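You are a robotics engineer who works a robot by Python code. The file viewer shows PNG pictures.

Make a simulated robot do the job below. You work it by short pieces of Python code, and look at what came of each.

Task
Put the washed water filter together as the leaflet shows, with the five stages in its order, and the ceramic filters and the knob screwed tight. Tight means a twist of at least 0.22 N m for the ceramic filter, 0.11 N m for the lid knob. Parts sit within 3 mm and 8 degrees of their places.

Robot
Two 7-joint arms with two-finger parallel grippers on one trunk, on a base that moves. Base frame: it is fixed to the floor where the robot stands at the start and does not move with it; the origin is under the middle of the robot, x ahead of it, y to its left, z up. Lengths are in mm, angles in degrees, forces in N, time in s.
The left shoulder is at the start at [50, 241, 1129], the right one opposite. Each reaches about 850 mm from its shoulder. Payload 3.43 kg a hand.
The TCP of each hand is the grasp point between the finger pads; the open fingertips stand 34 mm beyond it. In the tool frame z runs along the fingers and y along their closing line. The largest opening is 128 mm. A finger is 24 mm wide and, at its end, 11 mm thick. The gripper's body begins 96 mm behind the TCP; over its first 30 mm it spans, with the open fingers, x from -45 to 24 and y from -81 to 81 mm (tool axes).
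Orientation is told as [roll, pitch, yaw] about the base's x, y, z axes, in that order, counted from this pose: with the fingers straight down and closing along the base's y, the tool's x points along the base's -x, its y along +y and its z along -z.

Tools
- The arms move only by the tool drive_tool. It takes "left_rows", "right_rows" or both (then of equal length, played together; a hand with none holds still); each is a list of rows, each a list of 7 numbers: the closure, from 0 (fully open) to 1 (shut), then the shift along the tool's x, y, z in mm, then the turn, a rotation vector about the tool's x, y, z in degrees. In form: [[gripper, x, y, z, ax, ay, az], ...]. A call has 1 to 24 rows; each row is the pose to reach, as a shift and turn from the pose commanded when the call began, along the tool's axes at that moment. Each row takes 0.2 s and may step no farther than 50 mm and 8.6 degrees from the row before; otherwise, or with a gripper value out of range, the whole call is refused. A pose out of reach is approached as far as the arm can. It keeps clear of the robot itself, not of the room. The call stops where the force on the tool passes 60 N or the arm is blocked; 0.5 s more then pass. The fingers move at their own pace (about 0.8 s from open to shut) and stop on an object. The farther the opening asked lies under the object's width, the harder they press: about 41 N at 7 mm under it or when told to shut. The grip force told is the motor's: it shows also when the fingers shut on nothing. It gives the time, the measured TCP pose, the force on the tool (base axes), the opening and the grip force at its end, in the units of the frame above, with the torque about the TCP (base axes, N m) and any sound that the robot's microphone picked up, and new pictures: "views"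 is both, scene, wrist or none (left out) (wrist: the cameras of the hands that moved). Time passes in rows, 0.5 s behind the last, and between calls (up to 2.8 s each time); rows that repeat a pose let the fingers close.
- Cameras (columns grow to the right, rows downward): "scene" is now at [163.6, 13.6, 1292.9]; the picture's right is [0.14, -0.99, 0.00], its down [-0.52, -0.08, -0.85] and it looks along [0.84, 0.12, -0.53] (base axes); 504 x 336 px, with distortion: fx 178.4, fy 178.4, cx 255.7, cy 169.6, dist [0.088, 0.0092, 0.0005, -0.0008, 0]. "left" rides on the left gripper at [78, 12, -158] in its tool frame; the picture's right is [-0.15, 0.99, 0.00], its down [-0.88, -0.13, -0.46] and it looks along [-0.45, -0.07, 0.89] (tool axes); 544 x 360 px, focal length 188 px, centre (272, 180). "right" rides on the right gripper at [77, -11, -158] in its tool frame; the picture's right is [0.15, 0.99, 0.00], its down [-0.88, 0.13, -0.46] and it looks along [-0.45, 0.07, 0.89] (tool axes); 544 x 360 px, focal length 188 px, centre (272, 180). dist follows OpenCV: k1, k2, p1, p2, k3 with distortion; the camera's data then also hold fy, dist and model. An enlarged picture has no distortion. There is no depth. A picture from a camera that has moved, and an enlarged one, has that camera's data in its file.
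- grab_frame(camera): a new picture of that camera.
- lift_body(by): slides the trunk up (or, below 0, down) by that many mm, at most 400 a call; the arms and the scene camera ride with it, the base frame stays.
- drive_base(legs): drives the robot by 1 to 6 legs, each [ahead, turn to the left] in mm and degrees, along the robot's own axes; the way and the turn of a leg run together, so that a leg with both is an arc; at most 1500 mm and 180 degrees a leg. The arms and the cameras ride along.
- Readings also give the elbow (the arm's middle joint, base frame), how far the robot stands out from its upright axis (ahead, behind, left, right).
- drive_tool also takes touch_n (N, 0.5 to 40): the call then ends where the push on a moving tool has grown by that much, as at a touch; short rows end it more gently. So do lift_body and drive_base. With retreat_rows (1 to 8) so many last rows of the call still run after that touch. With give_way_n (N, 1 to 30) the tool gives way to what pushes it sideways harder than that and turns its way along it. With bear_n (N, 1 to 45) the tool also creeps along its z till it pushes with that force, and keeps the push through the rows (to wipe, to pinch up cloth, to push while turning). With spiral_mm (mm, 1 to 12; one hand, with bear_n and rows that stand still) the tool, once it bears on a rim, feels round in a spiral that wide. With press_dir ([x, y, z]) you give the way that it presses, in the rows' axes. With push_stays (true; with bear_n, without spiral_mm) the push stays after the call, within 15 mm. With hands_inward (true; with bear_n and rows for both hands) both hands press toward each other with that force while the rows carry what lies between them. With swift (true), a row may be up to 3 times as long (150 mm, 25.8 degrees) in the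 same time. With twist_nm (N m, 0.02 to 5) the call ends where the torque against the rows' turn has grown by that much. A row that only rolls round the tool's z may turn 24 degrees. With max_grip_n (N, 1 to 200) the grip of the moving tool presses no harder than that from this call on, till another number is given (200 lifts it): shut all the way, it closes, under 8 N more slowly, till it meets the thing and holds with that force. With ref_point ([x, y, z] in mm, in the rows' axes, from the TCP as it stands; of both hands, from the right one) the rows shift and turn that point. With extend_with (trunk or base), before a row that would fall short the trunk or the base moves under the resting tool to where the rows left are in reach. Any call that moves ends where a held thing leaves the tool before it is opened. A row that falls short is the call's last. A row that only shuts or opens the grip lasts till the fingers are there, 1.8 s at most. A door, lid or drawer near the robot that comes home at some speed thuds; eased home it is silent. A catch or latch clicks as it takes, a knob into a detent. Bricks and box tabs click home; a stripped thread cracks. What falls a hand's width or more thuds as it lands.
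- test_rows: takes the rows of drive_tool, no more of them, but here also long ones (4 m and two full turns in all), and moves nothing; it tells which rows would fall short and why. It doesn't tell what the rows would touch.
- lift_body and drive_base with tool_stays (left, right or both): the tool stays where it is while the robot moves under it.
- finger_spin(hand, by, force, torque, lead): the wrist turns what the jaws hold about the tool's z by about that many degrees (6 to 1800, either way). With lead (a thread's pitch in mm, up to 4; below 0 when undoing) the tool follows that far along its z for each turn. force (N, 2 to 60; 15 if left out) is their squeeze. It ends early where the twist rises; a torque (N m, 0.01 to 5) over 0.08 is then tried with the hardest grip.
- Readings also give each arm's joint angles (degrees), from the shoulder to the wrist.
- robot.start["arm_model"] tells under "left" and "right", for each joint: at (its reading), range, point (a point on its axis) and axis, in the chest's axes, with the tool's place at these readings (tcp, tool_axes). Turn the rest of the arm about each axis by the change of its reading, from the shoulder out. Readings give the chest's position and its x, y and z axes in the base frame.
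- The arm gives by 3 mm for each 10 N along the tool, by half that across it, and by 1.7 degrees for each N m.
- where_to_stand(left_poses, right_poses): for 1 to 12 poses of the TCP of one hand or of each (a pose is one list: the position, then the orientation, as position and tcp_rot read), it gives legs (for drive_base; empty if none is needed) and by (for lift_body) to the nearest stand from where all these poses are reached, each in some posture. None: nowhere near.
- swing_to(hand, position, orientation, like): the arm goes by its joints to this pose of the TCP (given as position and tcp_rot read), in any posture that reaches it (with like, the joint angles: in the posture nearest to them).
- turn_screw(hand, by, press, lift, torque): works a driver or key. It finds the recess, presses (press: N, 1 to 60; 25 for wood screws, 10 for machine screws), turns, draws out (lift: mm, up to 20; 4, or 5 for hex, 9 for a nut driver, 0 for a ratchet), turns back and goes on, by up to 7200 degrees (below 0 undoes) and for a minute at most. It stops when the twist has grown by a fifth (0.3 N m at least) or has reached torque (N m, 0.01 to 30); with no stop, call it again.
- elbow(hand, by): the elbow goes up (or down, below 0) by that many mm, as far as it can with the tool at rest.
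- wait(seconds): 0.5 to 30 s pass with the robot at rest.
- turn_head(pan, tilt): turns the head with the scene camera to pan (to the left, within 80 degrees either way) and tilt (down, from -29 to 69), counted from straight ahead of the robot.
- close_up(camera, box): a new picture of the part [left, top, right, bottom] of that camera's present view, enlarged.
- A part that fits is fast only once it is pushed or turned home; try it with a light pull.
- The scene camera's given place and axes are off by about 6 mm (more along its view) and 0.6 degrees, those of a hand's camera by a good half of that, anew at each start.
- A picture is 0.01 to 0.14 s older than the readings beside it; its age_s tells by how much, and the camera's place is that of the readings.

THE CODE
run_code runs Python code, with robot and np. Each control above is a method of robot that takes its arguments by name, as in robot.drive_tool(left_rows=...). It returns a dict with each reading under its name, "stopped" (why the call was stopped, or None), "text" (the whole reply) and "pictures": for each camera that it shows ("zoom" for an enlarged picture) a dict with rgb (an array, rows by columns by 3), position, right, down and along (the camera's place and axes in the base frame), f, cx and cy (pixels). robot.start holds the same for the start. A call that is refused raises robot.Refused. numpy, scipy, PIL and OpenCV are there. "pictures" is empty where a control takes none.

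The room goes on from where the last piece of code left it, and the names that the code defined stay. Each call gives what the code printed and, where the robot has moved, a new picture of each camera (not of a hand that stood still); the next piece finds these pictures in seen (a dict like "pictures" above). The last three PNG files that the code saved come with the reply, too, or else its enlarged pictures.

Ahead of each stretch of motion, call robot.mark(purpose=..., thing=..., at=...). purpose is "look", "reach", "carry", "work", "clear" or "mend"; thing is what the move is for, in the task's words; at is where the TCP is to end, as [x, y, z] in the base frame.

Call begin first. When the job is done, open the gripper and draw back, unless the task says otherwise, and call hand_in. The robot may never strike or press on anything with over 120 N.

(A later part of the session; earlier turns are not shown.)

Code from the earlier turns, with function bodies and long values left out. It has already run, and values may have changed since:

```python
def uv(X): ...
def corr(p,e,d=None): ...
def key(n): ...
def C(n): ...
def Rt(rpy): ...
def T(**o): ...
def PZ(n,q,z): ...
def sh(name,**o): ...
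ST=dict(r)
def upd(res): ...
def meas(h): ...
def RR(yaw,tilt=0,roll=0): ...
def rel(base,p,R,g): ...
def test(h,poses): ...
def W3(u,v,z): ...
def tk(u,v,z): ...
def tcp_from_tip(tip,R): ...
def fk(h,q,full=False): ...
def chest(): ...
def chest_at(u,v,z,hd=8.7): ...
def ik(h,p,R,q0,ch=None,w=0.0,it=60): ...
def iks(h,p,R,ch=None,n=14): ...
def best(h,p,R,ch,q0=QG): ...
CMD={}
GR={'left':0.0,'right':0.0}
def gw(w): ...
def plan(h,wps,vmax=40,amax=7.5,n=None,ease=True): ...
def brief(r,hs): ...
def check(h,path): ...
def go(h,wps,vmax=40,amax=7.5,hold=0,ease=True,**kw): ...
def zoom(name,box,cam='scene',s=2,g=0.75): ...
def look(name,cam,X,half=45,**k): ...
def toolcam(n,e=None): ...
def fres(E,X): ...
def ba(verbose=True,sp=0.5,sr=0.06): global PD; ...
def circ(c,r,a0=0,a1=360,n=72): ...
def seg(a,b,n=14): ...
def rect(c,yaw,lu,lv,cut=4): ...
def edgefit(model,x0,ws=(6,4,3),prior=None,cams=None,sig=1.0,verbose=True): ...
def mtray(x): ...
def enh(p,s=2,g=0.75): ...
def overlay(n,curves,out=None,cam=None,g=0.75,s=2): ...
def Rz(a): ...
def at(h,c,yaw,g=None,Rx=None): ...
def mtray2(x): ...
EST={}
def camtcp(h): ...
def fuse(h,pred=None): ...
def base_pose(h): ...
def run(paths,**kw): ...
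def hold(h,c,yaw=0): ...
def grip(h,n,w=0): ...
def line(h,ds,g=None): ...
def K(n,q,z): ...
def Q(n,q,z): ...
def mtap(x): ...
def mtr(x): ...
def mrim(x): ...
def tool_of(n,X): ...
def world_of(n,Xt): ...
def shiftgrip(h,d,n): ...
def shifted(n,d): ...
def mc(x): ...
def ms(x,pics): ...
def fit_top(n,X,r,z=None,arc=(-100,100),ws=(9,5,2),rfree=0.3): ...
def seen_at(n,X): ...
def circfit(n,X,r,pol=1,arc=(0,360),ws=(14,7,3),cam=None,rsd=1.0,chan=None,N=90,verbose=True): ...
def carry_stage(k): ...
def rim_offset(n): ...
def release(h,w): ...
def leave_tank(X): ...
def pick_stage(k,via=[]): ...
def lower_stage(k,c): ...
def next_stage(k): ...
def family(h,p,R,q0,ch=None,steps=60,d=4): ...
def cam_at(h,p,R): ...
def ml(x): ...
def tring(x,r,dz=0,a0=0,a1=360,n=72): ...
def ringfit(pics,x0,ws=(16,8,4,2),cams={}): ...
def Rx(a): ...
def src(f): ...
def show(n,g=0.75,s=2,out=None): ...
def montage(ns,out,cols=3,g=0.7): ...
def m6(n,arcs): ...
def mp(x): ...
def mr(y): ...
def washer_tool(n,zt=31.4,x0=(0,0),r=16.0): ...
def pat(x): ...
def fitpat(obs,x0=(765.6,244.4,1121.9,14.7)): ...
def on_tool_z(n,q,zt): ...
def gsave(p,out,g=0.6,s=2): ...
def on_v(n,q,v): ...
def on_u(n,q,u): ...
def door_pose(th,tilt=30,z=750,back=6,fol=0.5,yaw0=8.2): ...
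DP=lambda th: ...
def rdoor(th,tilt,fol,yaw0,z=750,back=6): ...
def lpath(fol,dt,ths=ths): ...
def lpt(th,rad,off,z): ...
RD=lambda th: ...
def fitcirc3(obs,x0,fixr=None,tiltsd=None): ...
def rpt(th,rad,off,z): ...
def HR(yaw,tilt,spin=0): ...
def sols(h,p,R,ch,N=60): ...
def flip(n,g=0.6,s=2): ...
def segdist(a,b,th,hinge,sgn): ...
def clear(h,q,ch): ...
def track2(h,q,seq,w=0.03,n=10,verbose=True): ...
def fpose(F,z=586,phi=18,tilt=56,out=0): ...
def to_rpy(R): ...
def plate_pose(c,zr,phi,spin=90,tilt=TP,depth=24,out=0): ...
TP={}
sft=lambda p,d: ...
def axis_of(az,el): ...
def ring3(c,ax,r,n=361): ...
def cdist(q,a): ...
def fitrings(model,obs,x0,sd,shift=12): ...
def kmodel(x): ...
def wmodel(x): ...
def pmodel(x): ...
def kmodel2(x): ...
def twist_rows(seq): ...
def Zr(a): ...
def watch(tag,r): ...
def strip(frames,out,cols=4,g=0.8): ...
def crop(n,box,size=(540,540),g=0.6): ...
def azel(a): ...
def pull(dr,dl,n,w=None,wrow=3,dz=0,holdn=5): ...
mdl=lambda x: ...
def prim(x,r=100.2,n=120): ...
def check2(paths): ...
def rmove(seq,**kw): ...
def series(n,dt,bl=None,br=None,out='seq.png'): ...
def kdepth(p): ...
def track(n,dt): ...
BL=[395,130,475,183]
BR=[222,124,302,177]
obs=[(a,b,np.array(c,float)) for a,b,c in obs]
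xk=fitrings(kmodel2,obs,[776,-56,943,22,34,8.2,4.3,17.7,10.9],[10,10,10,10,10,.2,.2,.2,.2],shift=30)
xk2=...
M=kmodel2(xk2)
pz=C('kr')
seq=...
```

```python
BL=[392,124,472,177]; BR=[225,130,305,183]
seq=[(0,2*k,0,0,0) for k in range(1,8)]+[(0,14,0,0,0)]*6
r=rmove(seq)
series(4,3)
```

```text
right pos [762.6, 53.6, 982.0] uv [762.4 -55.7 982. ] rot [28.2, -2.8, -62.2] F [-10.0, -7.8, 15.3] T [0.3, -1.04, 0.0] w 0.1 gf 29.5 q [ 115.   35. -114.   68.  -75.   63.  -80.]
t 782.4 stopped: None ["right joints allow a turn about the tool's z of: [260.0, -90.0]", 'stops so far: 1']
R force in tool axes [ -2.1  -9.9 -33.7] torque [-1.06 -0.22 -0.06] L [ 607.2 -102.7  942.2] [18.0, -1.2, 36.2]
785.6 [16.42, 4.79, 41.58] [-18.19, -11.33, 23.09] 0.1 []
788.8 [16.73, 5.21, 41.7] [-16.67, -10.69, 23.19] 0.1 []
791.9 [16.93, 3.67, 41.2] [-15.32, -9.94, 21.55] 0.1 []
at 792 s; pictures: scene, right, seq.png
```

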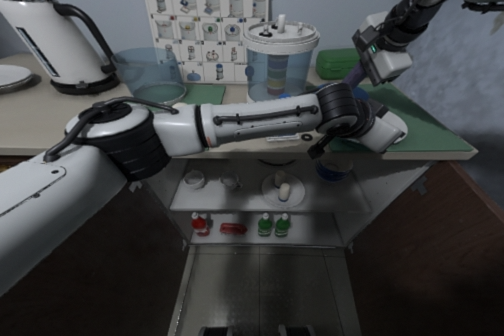

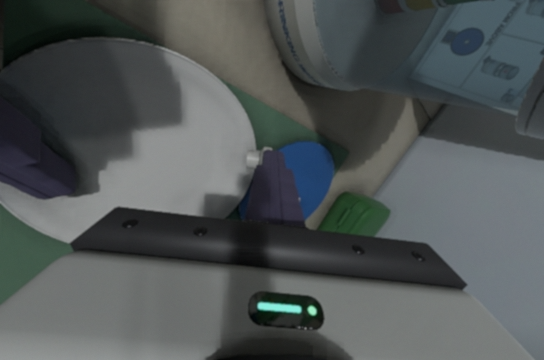

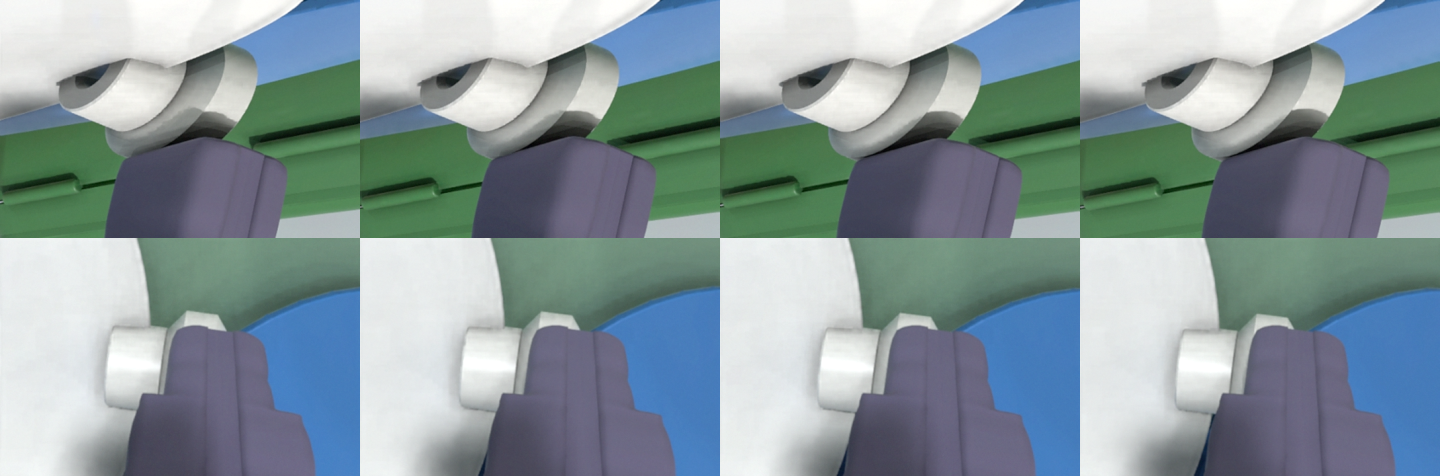

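```python
seq=[(-k*1.0,2.4*k,0,0,0) for k in range(1,6)]+[(-5,12,0,0,0)]*6
r=rmove(seq)
series(4,3)
```

```text
right pos [761.3, 53.1, 980.0] uv [761.1 -56.  980. ] rot [29.2, -3.1, -62.6] F [-27.2, -12.5, 45.0] T [-0.4, 0.26, -0.43] w 0.1 gf 29.7 q [ 115.   36. -114.   69.  -76.   62.  -79.]
t 797.2 stopped: None ["right joints allow a turn about the tool's z of: [260.0, -90.0]", 'stops so far: 1']
R force in tool axes [ -1.4  -2.3 -54.2] torque [ 0.44 -0.4   0.24] L [ 604.7 -102.2  942.6] [12.6, 10.9, 44.4]
798.6 [10.79, 11.5, 43.63] [-27.53, -12.84, 46.76] 0.1 []
801.8 [3.56, 3.86, 9.33] [-8.87, -3.64, 6.29] 0.1 []
804.9 [3.48, 4.77, 10.77] [-6.54, -2.54, 4.07] 0.1 []
at 805 s; hardest force stop 61 N; pictures: scene, right, left, seq.png
```

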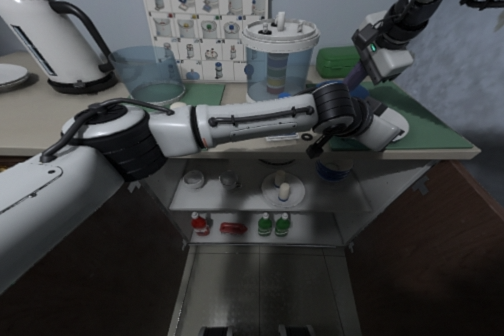

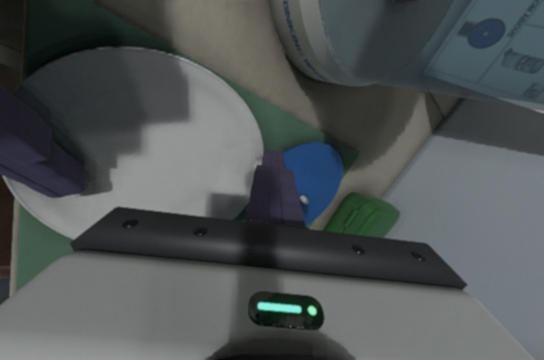

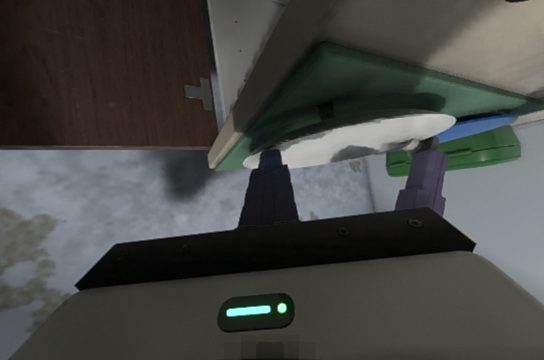

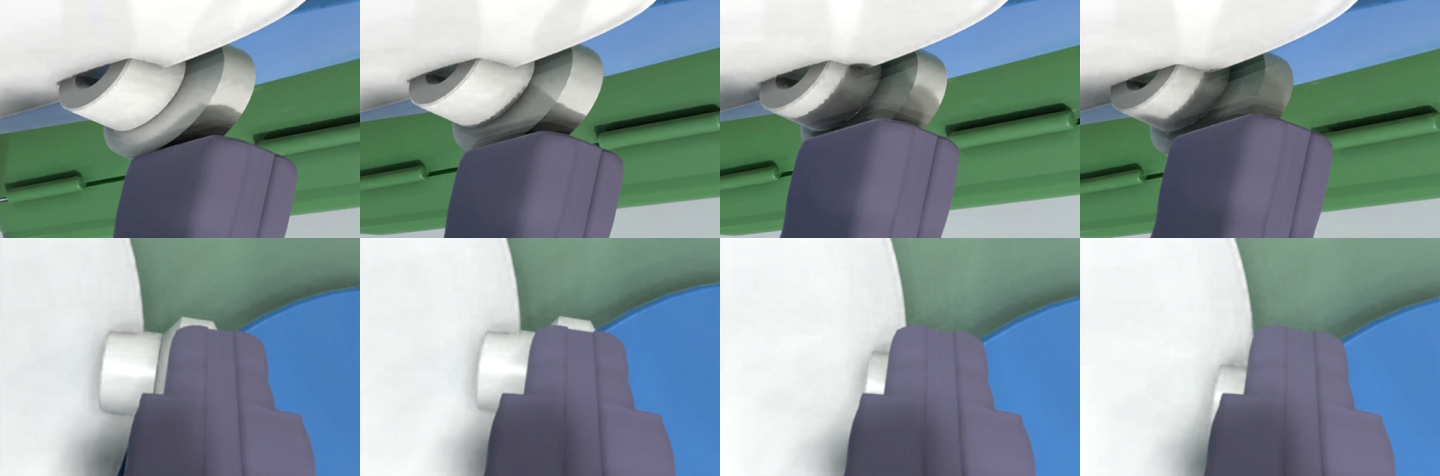

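```python
print(ST['text'])
EST.clear(); CMD.clear(); fuse('left'); fuse('right')
zoom('kl',[385,118,465,171],'left'); zoom('kr',BR,'right')
```

```text
clock: 804.9
left_position: [621.3, -13.9, 943.5]
left_tcp_rot: [2.0, -60.0, -54.1]
left_contact_force: [4.2, 4.4, 11.6]
left_mean force: [3.48, 4.77, 10.77]
left_torque: [-0.14, -0.16, 0.13]
left_gripper_width: 0.0
left_finger_force: 31.6
left_joint angles: [85.5, -8.5, -86.6, 72.8, 55.1, -38.0, 33.5]
left_elbow: [386.3, 426.4, 1051.2]
right_position: [765.3, 50.8, 976.3]
right_tcp_rot: [27.8, -3.0, -62.7]
right_contact_force: [-6.2, -3.3, 4.6]
right_mean force: [-6.54, -2.54, 4.07]
right_torque: [-0.13, 0.12, -0.14]
right_gripper_width: 0.1
right_finger_force: 30.0
right_joint angles: [115.2, 35.4, -113.9, 68.4, -76.1, 62.9, -78.5]
right_elbow: [415.3, -158.1, 1178.6]
trunk travel left (down, up): [-244.0, 157.0]
robot x, y, heading: [59.8, 198.8, 8.6]
stands out: [698.0, 280.0, 299.0, 476.0]
chest position: [61.6, 199.5, 1073.0]
chest axes: [[0.9883, 0.1528, 0.0018], [-0.1528, 0.9883, -0.0009], [-0.0019, 0.0006, 1.0]]
head pan, tilt: [-0.1, 48.0]
stops so far: 2, the hardest at 61 N
left est [620.9 -13.6 944.2] uv [ 612.7 -102.   944.2] read-est [ 0.4 -0.3 -0.7] cam-est [-0.3  0.2  0.5]
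right est [764.8  51.5 977. ] uv [764.3 -58.1 977. ] read-est [ 0.5 -0.7 -0.7] cam-est [-0.4  0.6  0.5]
at 809 s; pictures: kl.png, kr.png
```

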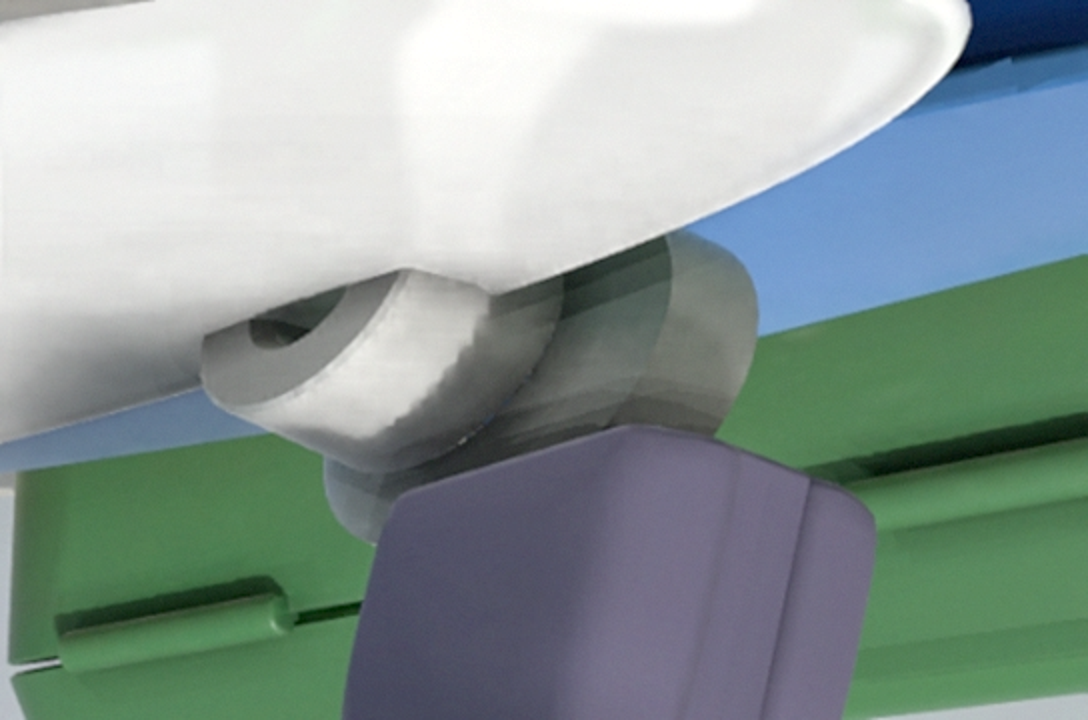

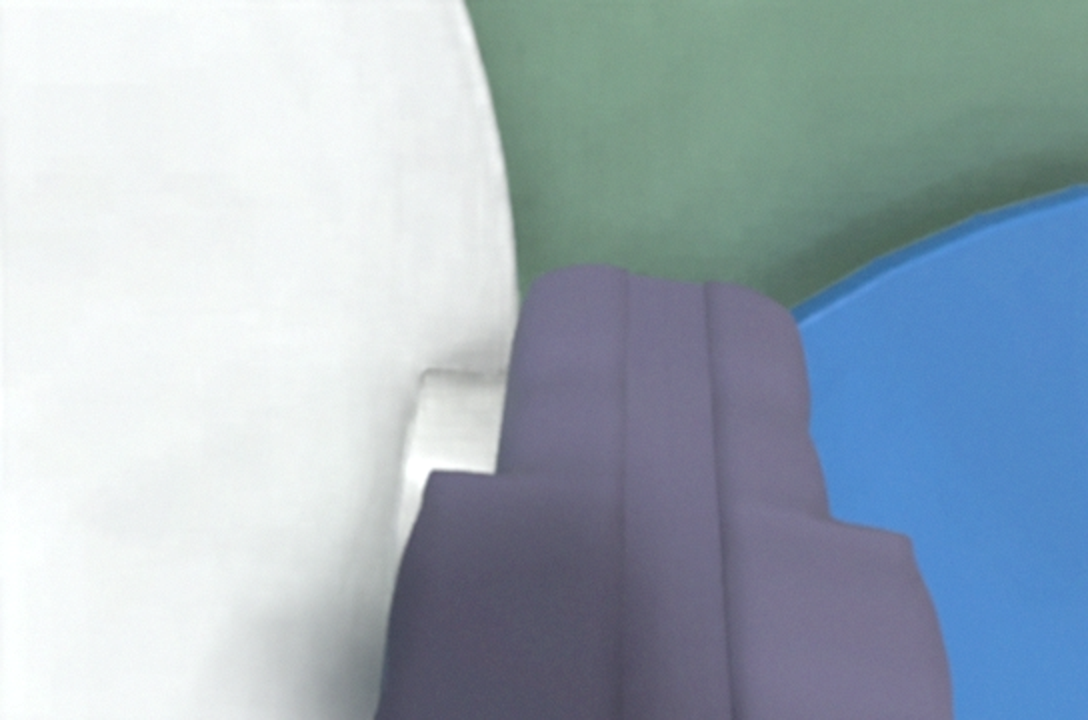

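```python
p,R=EST['right']; GR['right']=1.0; GR['left']=1.0
print(R.round(2), uv(p))
Rn=HR(17,28,180); kn=W3(781,-67,936); ax=axis_of(17,32)
tip=kn-ax*17+(-Rn[:,2])*24
pn=tip-Rn[:,2]*34.4
print(uv(pn))
path=plan('right',[(p-R[:,2]*14,HR(20,28,100),1.0),(pn,Rn,gw(19.5))],vmax=30)
print(len(path)); print(check('right',path))
```

```text
[[-0.46  0.78  0.44]
 [ 0.89  0.43  0.17]
 [-0.05  0.47 -0.88]] [764.3 -58.1 977. ]
[741.  -79.2 978.6]
17
every row is in reach
True
at 812 s; pictures: scene
```

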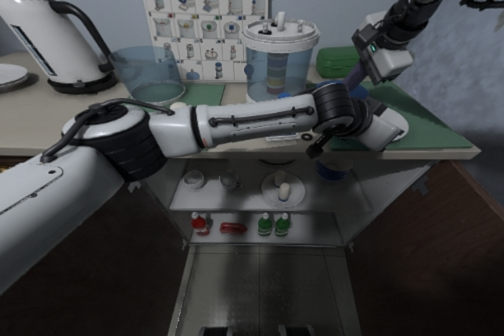

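```python
pn=kn-ax*17-Rn[:,2]*(28+34.4)
robot.mark(purpose='mend',thing='lid knob stuck on the dinner plate',at=pn.round().tolist())
r=go('right',[(p-R[:,2]*15,HR(20,28,97),1.0),(pn,Rn,gw(19.5))],vmax=30,amax=8.3)
zoom('kl',[385,118,465,171],'left'); look('kr','right',kn,half=40)
```

```text
right pos [745.7, 27.3, 978.5] uv [742.  -79.3 978.5] rot [-0.3, 28.3, -155.0] F [0.4, 0.8, 0.1] T [0.03, 0.01, 0.0] w 18.6 gf 0.1 q [ 122.   40. -122.   75.  -70.   59.   13.]
t 815.8 stopped: None ["right joints allow a turn about the tool's z of: [170.0, -180.0]", 'stops so far: 2, the hardest at 61 N']
right est [744.   27.1 980.2] uv [740.2 -79.3 980.2] read-est [ 1.7  0.2 -1.7] cam-est [-0.1  0.6 -1.1]
at 816 s; pictures: scene, right, kl.png, kr.png
```

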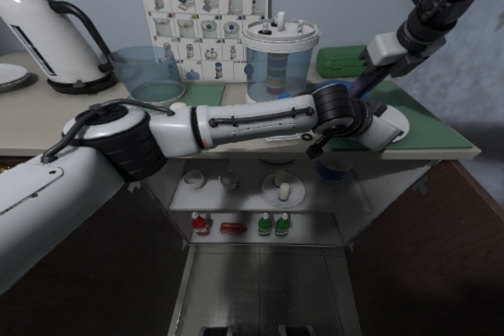

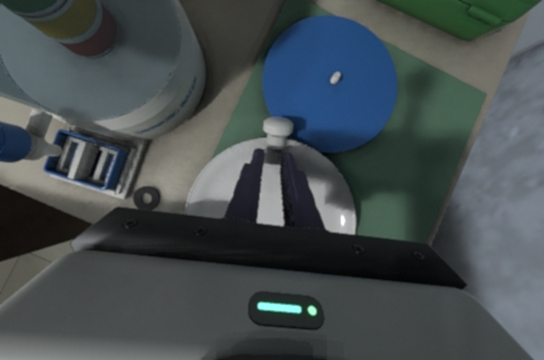

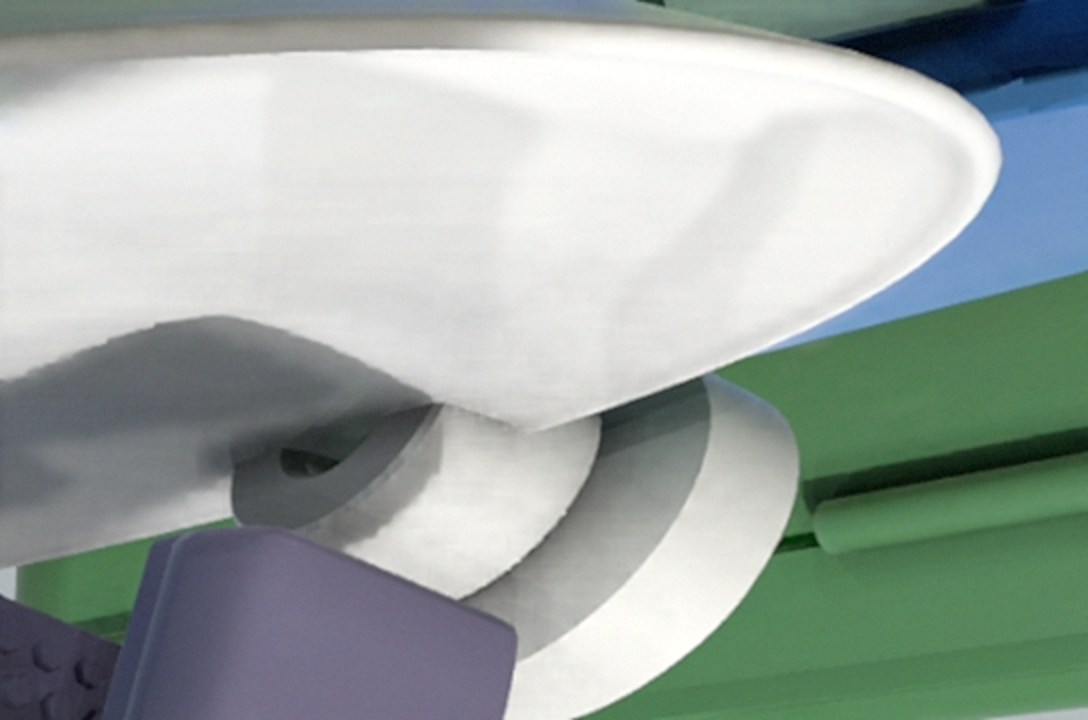

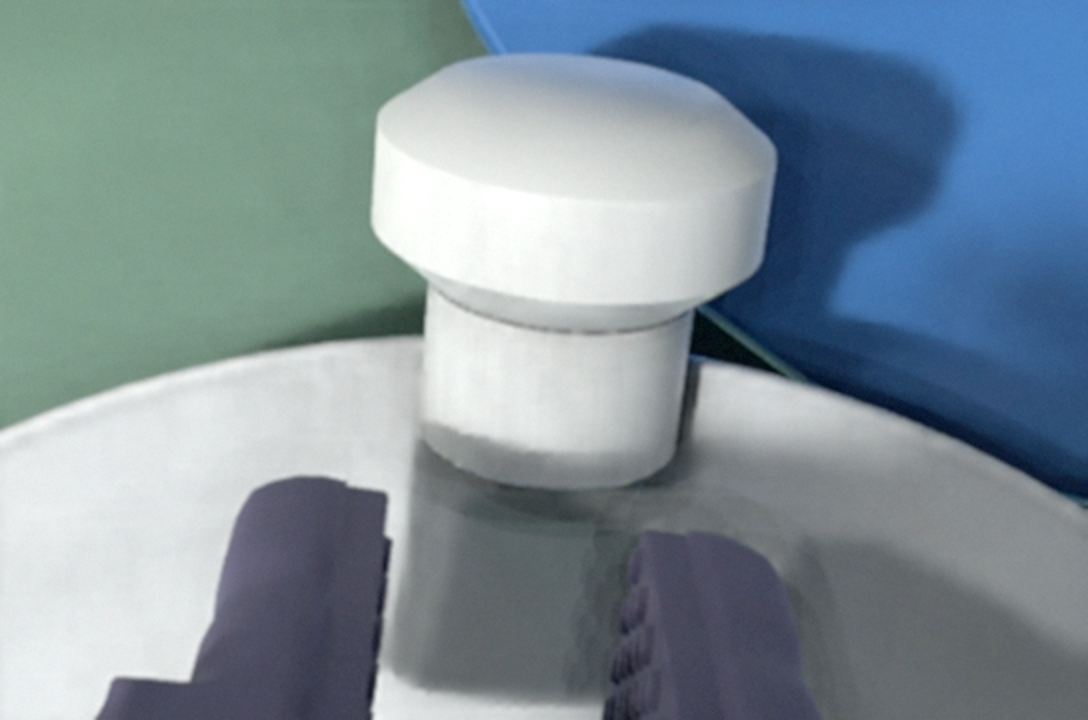

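```python
obs=[('kr','B',[(377,120),(400,155),(470,185),(580,200),(700,198),(760,180),(776,160)]),('kr','A',[(372,222),(400,255),(470,287),(580,303),(700,300),(750,278)]),('kr','J',[(432,285),(480,315),(570,332),(650,328),(690,310)]),('kr','C',[(425,440),(470,472),(560,488),(630,483),(672,455)])]
obs=[(a,b,np.array(c,float)) for a,b,c in obs]
xk2=fitrings(kmodel2,obs,[779,-66,944,17,34,8.2,4.3,17.7,10.9],[10,10,10,10,10,.2,.2,.2,.2],shift=0.1)
p,R=EST['right']; c=W3(*xk2[:3]); ax=axis_of(xk2[3],xk2[4])
print('head in tool',(R.T@(c-p)).round(1),'axis in tool',(R.T@ax).round(2),'down',(R.T@[0,0,-1]).round(2))
pz=C('kr')
for q in [(386,492),(646,532)]:
    d=pz['along']+np.array(pz['right'])*(q[0]/2-pz['cx'])/pz['f']+np.array(pz['down'])*(q[1]/2-pz['cy'])/pz['f']
    o=R.T@(np.array(pz['position'])-p); d=R.T@d; print((o+d*(34.4-o[2])/d[2]).round(1))
```

```text
[789.5 -64.8 945.5  21.5  34.4   8.    4.3  17.6  10.9] {'kr': [0.0, -0.0]} rms 0.57
head in tool [28.9  0.6 54.9] axis in tool [ 0.99 -0.07 -0.11] down [-0.47  0.    0.88]
[ 11.7 -11.3  34.4]
[11.5  9.2 34.4]
at 816 s; pictures: none, as the robot has not moved
```

```python
robot.mark(purpose='mend',thing='lid knob stuck on the dinner plate',at=[765,37,960])
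g=GR['right']
offs=[(4,0.6,3),(9,1.4,8),(11.5,1.8,12),(11.5,1.8,15),(10.3,1.8,17.3),(9.1,1.8,19.6),(7.9,1.8,21.9),(7.0,1.8,23.6),(7.0,1.8,23.6),(7.0,1.8,23.6)]
r=upd(robot.drive_tool(right_rows=[[g,*o,0,0,0] for o in offs])); brief(r,['right']); print(r.get('right_mean force'))
Rl=EST['left'][1]
r=upd(robot.drive_tool(left_rows=[[1,0,0,0,0,0,0]]*6,bear_n=38,push_stays=True,press_dir=[float(a) for a in Rl.T@np.array([0,0,-1.])])); brief(r,['left','right'])
BR=[235,112,315,165]
zoom('kl',[385,118,465,171],'left'); zoom('kr',BR,'right')
```

```text
right pos [761.8, 32.1, 962.3] uv [758.6 -76.9 962.3] rot [-0.2, 28.3, -155.0] F [-1.1, -1.3, 0.9] T [-0.04, 0.01, 0.01] w 18.8 gf 0.8 q [ 118.   38. -121.   70.  -70.   58.   11.]
t 817.8 stopped: None ["right joints allow a turn about the tool's z of: [170.0, -180.0]", 'stops so far: 2, the hardest at 61 N']
[0.22, -1.0, 0.38]
left pos [621.6, -13.5, 941.5] uv [ 613.3 -102.   941.5] rot [2.2, -62.5, -54.5] F [4.8, 5.8, 36.6] T [-0.61, -0.45, 0.12] w 0.0 gf 31.1 q [ 83.  -8. -87.  74.  51. -36.  35.]
right pos [761.1, 31.9, 964.9] uv [757.9 -77.  964.9] rot [0.1, 28.6, -155.0] F [0.3, -2.0, 2.9] T [-0.03, -0.1, -0.09] w 18.7 gf 1.2 q [ 118.   38. -121.   71.  -70.   58.   11.]
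t 819.2 stopped: None ["left joints allow a turn about the tool's z of: [120.0, -100.0]", 'stops so far: 2, the hardest at 61 N']
at 819 s; pictures: scene, right, kl.png, kr.png
```

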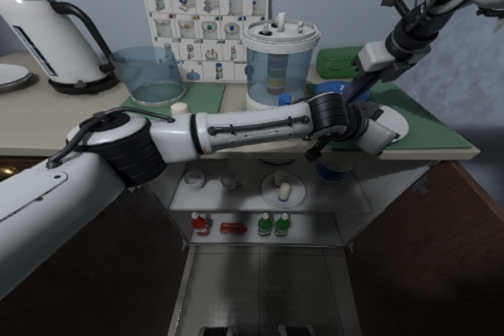

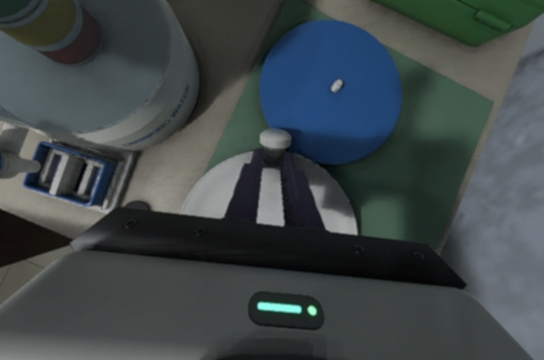

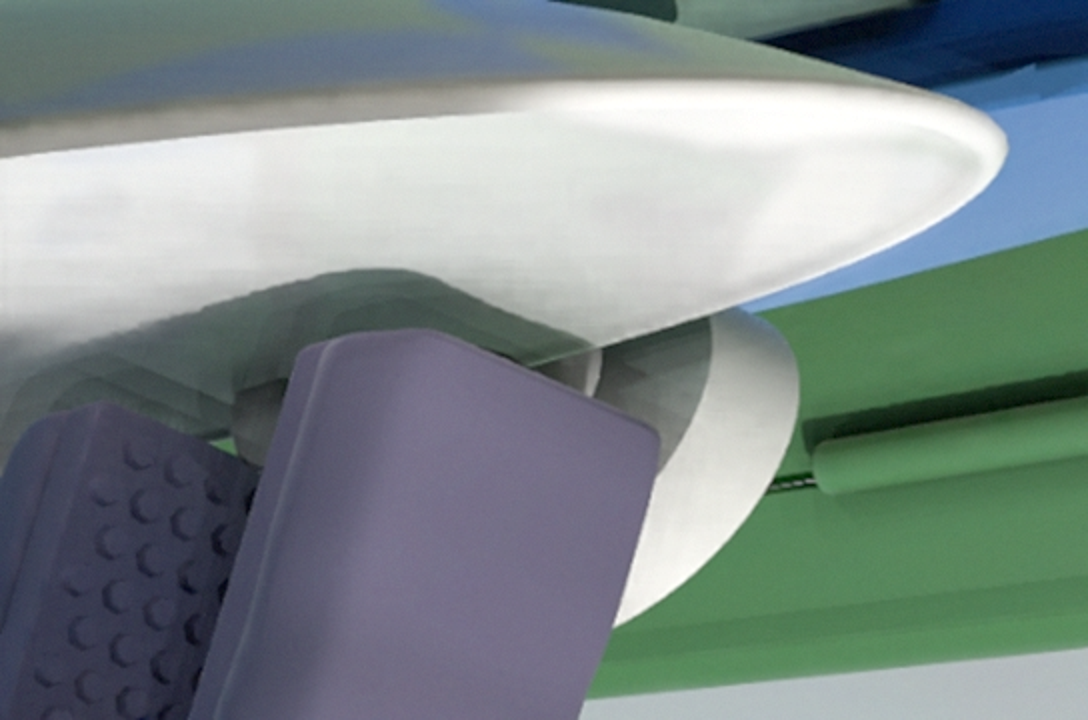

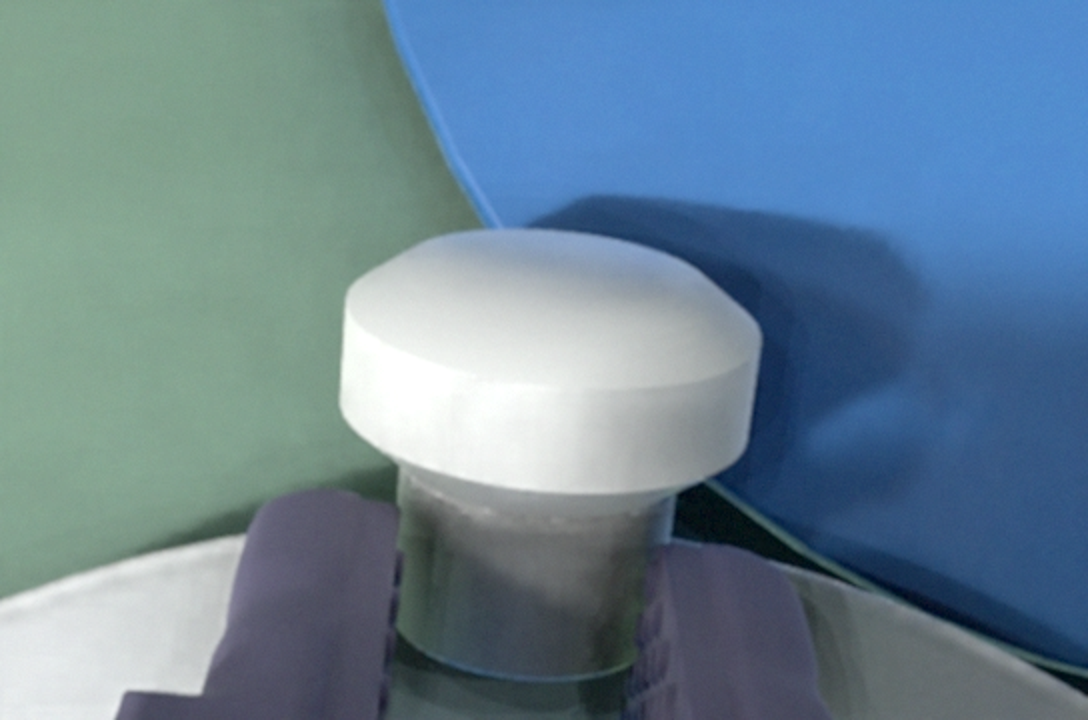

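```python
def fpush(h,dn,n,hold=4,side=0,ax=0):
    """h mm level outward, dn mm straight down, from the commanded pose"""
    H=np.array([0.88,0,0.47]); D=np.array([-0.47,0,0.88]); t=H*h+D*dn+np.array([ax,side,0])
    rows=[[GR['right'],*map(float,t*min(1,k/n)),0,0,0] for k in range(1,n+hold+1)]
    r=upd(robot.drive_tool(right_rows=rows)); brief(r,['right']); R=Rt(r['right_tcp_rot']); F=np.array(r.get('right_mean force') or r['right_contact_force'])
    print('mean',F,'in tool',(R.T@F).round(1),'L',uv(r['left_position']),r['left_contact_force']); return r
r=fpush(19,3,9)
series(4,3,bl=[388,116,468,169],br=[235,122,315,175])
```

```text
right pos [769.3, 36.1, 960.2] uv [766.6 -74.  960.2] rot [0.1, 26.2, -154.4] F [-19.6, -11.4, 3.2] T [-0.35, 0.56, 0.16] w 21.0 gf 10.7 q [ 115.   35. -120.   64.  -68.   60.    8.]
t 822.1 stopped: None ["right joints allow a turn about the tool's z of: [170.0, -180.0]", 'stops so far: 2, the hardest at 61 N']
mean [-20.65 -11.72   3.81] in tool [-19.6   1.7 -13.9] L [ 615.2 -101.5  941.4] [10.3, 4.4, 35.0]
825.1 [11.27, 6.05, 35.9] [-19.12, -11.15, 3.96] 20.8 []
828.1 [12.34, 6.02, 35.94] [-18.46, -10.37, 4.14] 20.9 []
831.1 [12.76, 6.2, 35.86] [-17.08, -9.55, 3.97] 20.9 []
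at 831 s; pictures: scene, right, left, seq.png
```

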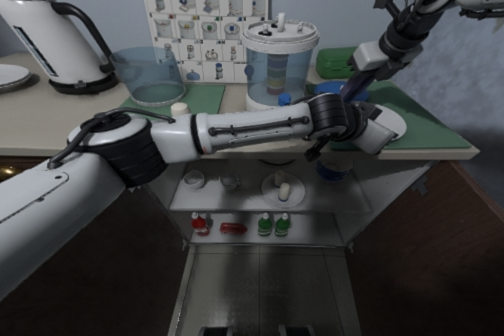

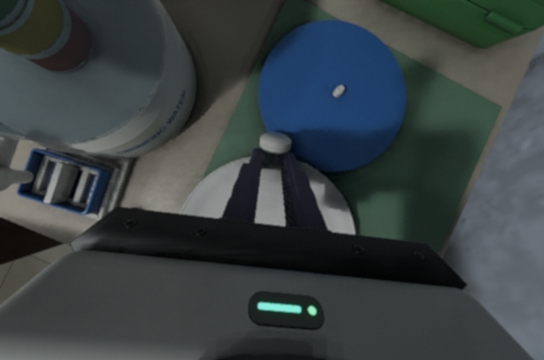

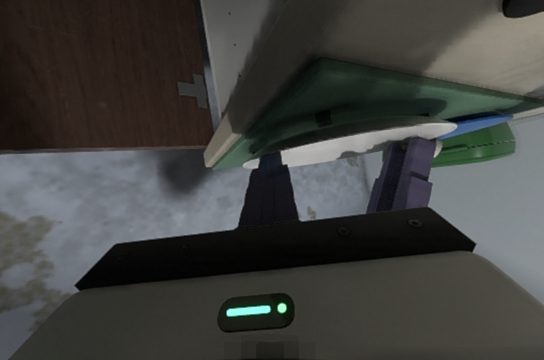

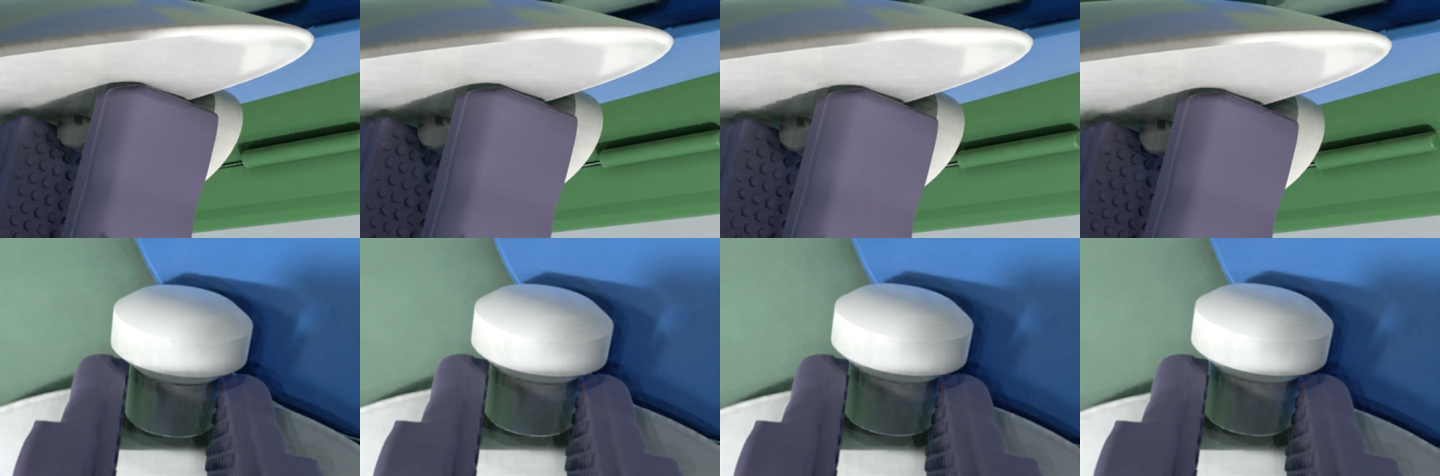

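```python
r=fpush(8,0,4,hold=3)
series(4,3,bl=[388,116,468,169],br=[235,122,315,175])
```

```text
right pos [774.7, 38.1, 960.4] uv [772.2 -72.8 960.4] rot [-0.4, 26.0, -154.7] F [-23.8, -13.8, 4.3] T [-0.07, 0.84, -0.03] w 21.5 gf 12.5 q [ 114.   33. -119.   61.  -67.   62.    6.]
t 832.6 stopped: None ["right joints allow a turn about the tool's z of: [170.0, -180.0]", 'stops so far: 2, the hardest at 61 N']
mean [-26.34 -13.38   4.73] in tool [-24.5   0.7 -17.2] L [ 619.3 -100.3  941.3] [17.9, 7.4, 36.0]
835.8 [18.48, 7.35, 36.35] [-24.02, -12.89, 4.87] 21.3 []
838.8 [18.91, 7.46, 36.29] [-21.82, -12.16, 4.92] 21.2 []
841.9 [19.13, 7.81, 36.43] [-21.37, -12.35, 5.08] 20.9 []
at 842 s; pictures: scene, right, left, seq.png
```

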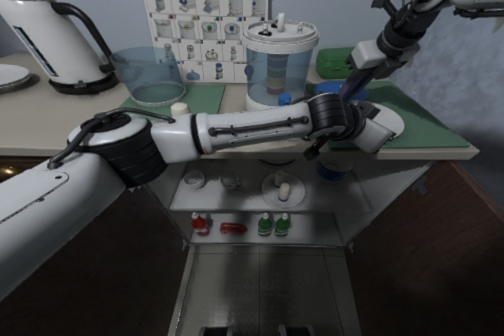

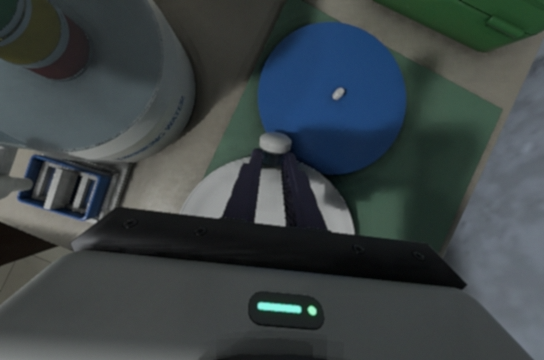

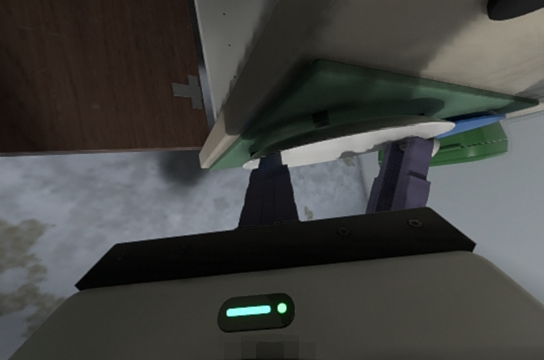

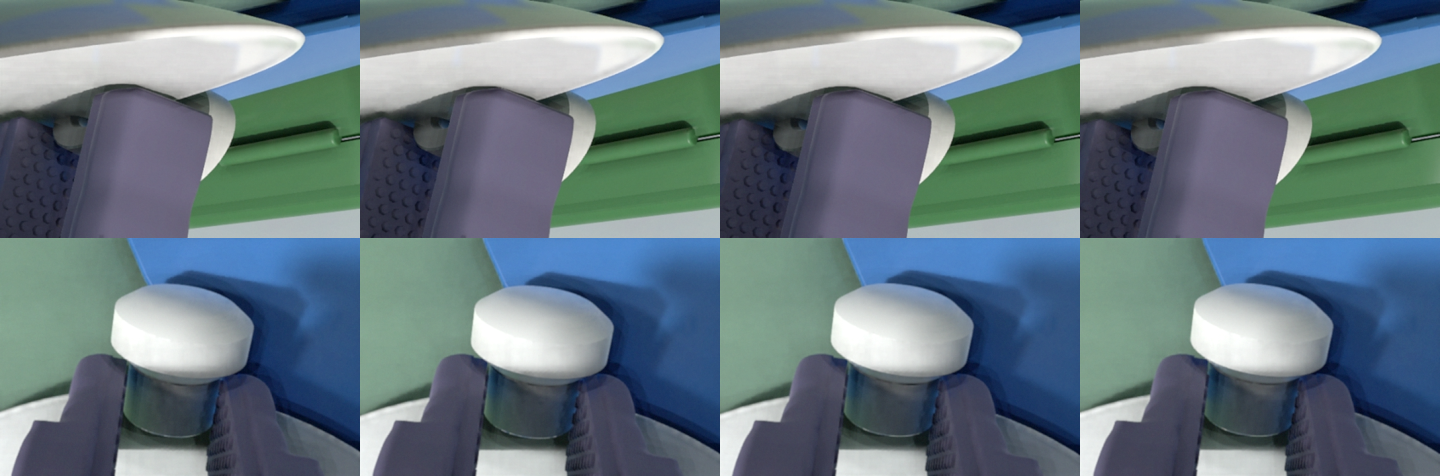

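```python
BL=[385,116,465,169]; BR=[235,127,315,180]
zoom('kl',BL,'left'); zoom('kr',BR,'right')
```

```text
at 842 s; pictures: kl.png, kr.png
```

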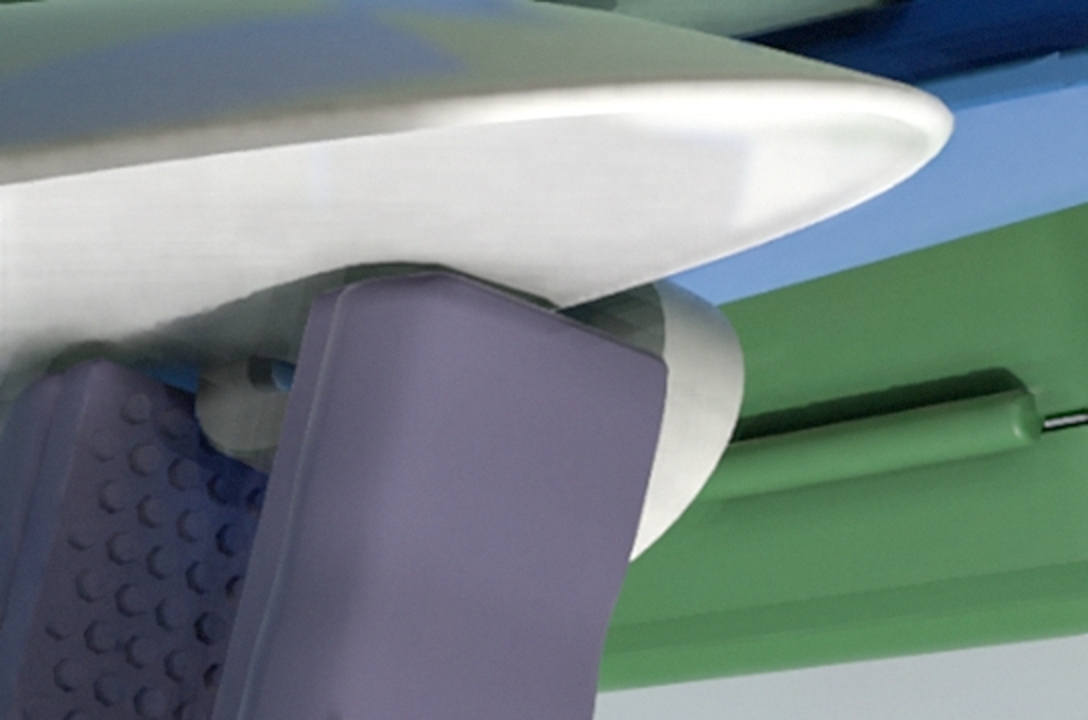

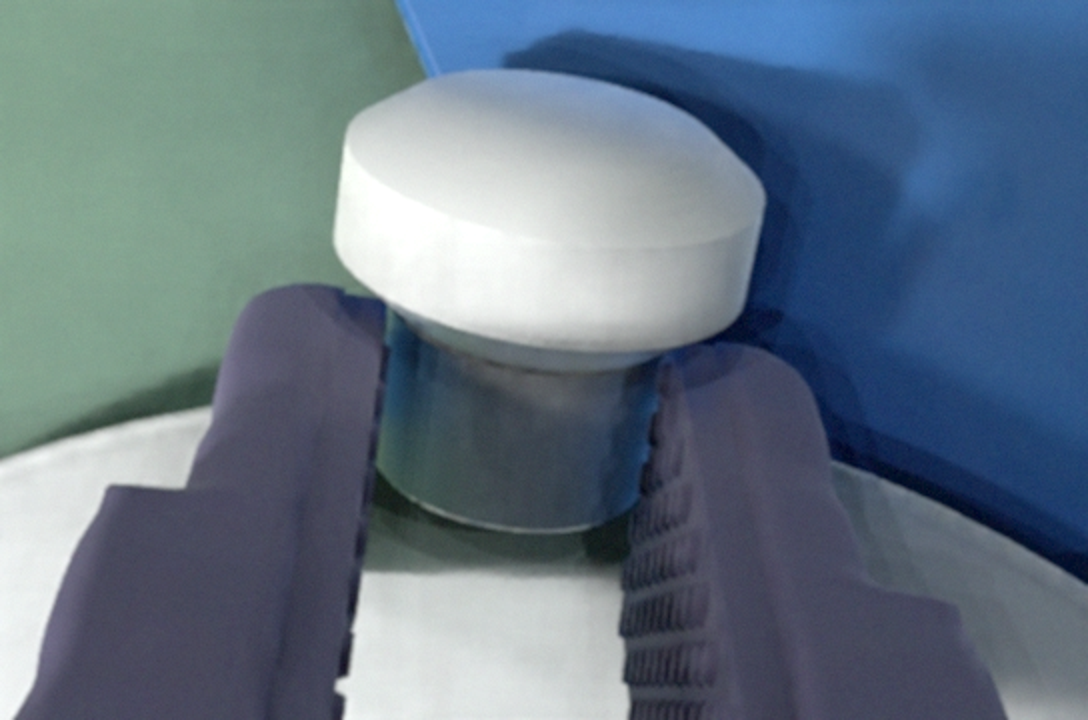

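```python
GR['right']=gw(15)
t=np.array([3.0,0,-3.0])
rows=[[GR['right'],*map(float,t*min(1,k/3)),0,0,0] for k in range(1,8)]
r=upd(robot.drive_tool(right_rows=rows)); brief(r,['right']); R=Rt(r['right_tcp_rot']); print((R.T@np.array(r['right_mean force'])).round(1))
series(4,3)
```

```text
right pos [778.1, 40.2, 962.9] uv [775.9 -71.2 962.9] rot [-0.3, 26.3, -154.6] F [-21.6, -11.6, 1.6] T [-0.13, 0.51, 0.05] w 19.5 gf 26.9 q [ 114.   33. -119.   61.  -67.   61.    6.]
t 843.4 stopped: None ["right joints allow a turn about the tool's z of: [170.0, -180.0]", 'stops so far: 2, the hardest at 61 N']
[-20.8   1.4 -12.4]
846.4 [19.71, 8.17, 36.54] [-22.98, -12.39, 4.41] 17.5 []
849.4 [20.26, 8.47, 36.26] [-23.51, -12.69, 5.83] 17.1 []
852.4 [19.61, 8.45, 36.75] [-18.12, -9.82, 5.84] 17.2 []
at 852 s; pictures: scene, right, seq.png
```

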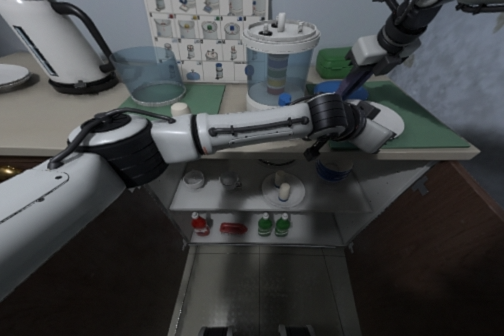

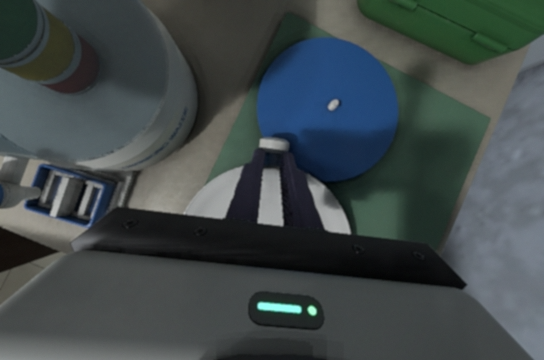

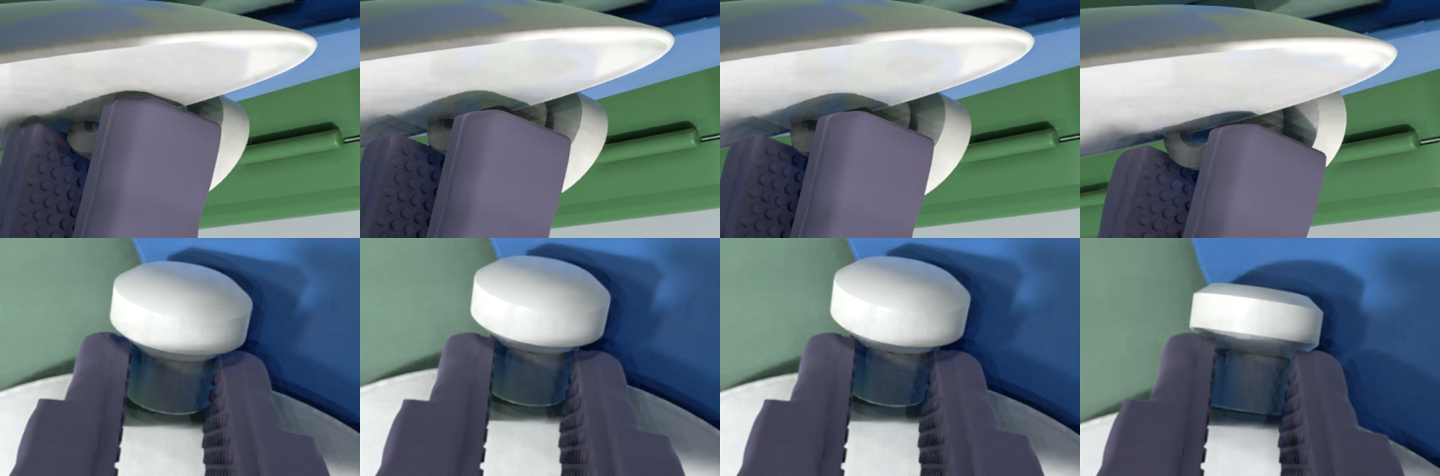

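```python
zoom('kl',BL,'left'); zoom('kr',BR,'right')
print(ST['right_contact_force'],ST['left_contact_force'])
```

```text
[-8.8, -6.1, 9.1] [18.6, 8.5, 37.1]
at 852 s; pictures: kl.png, kr.png
```

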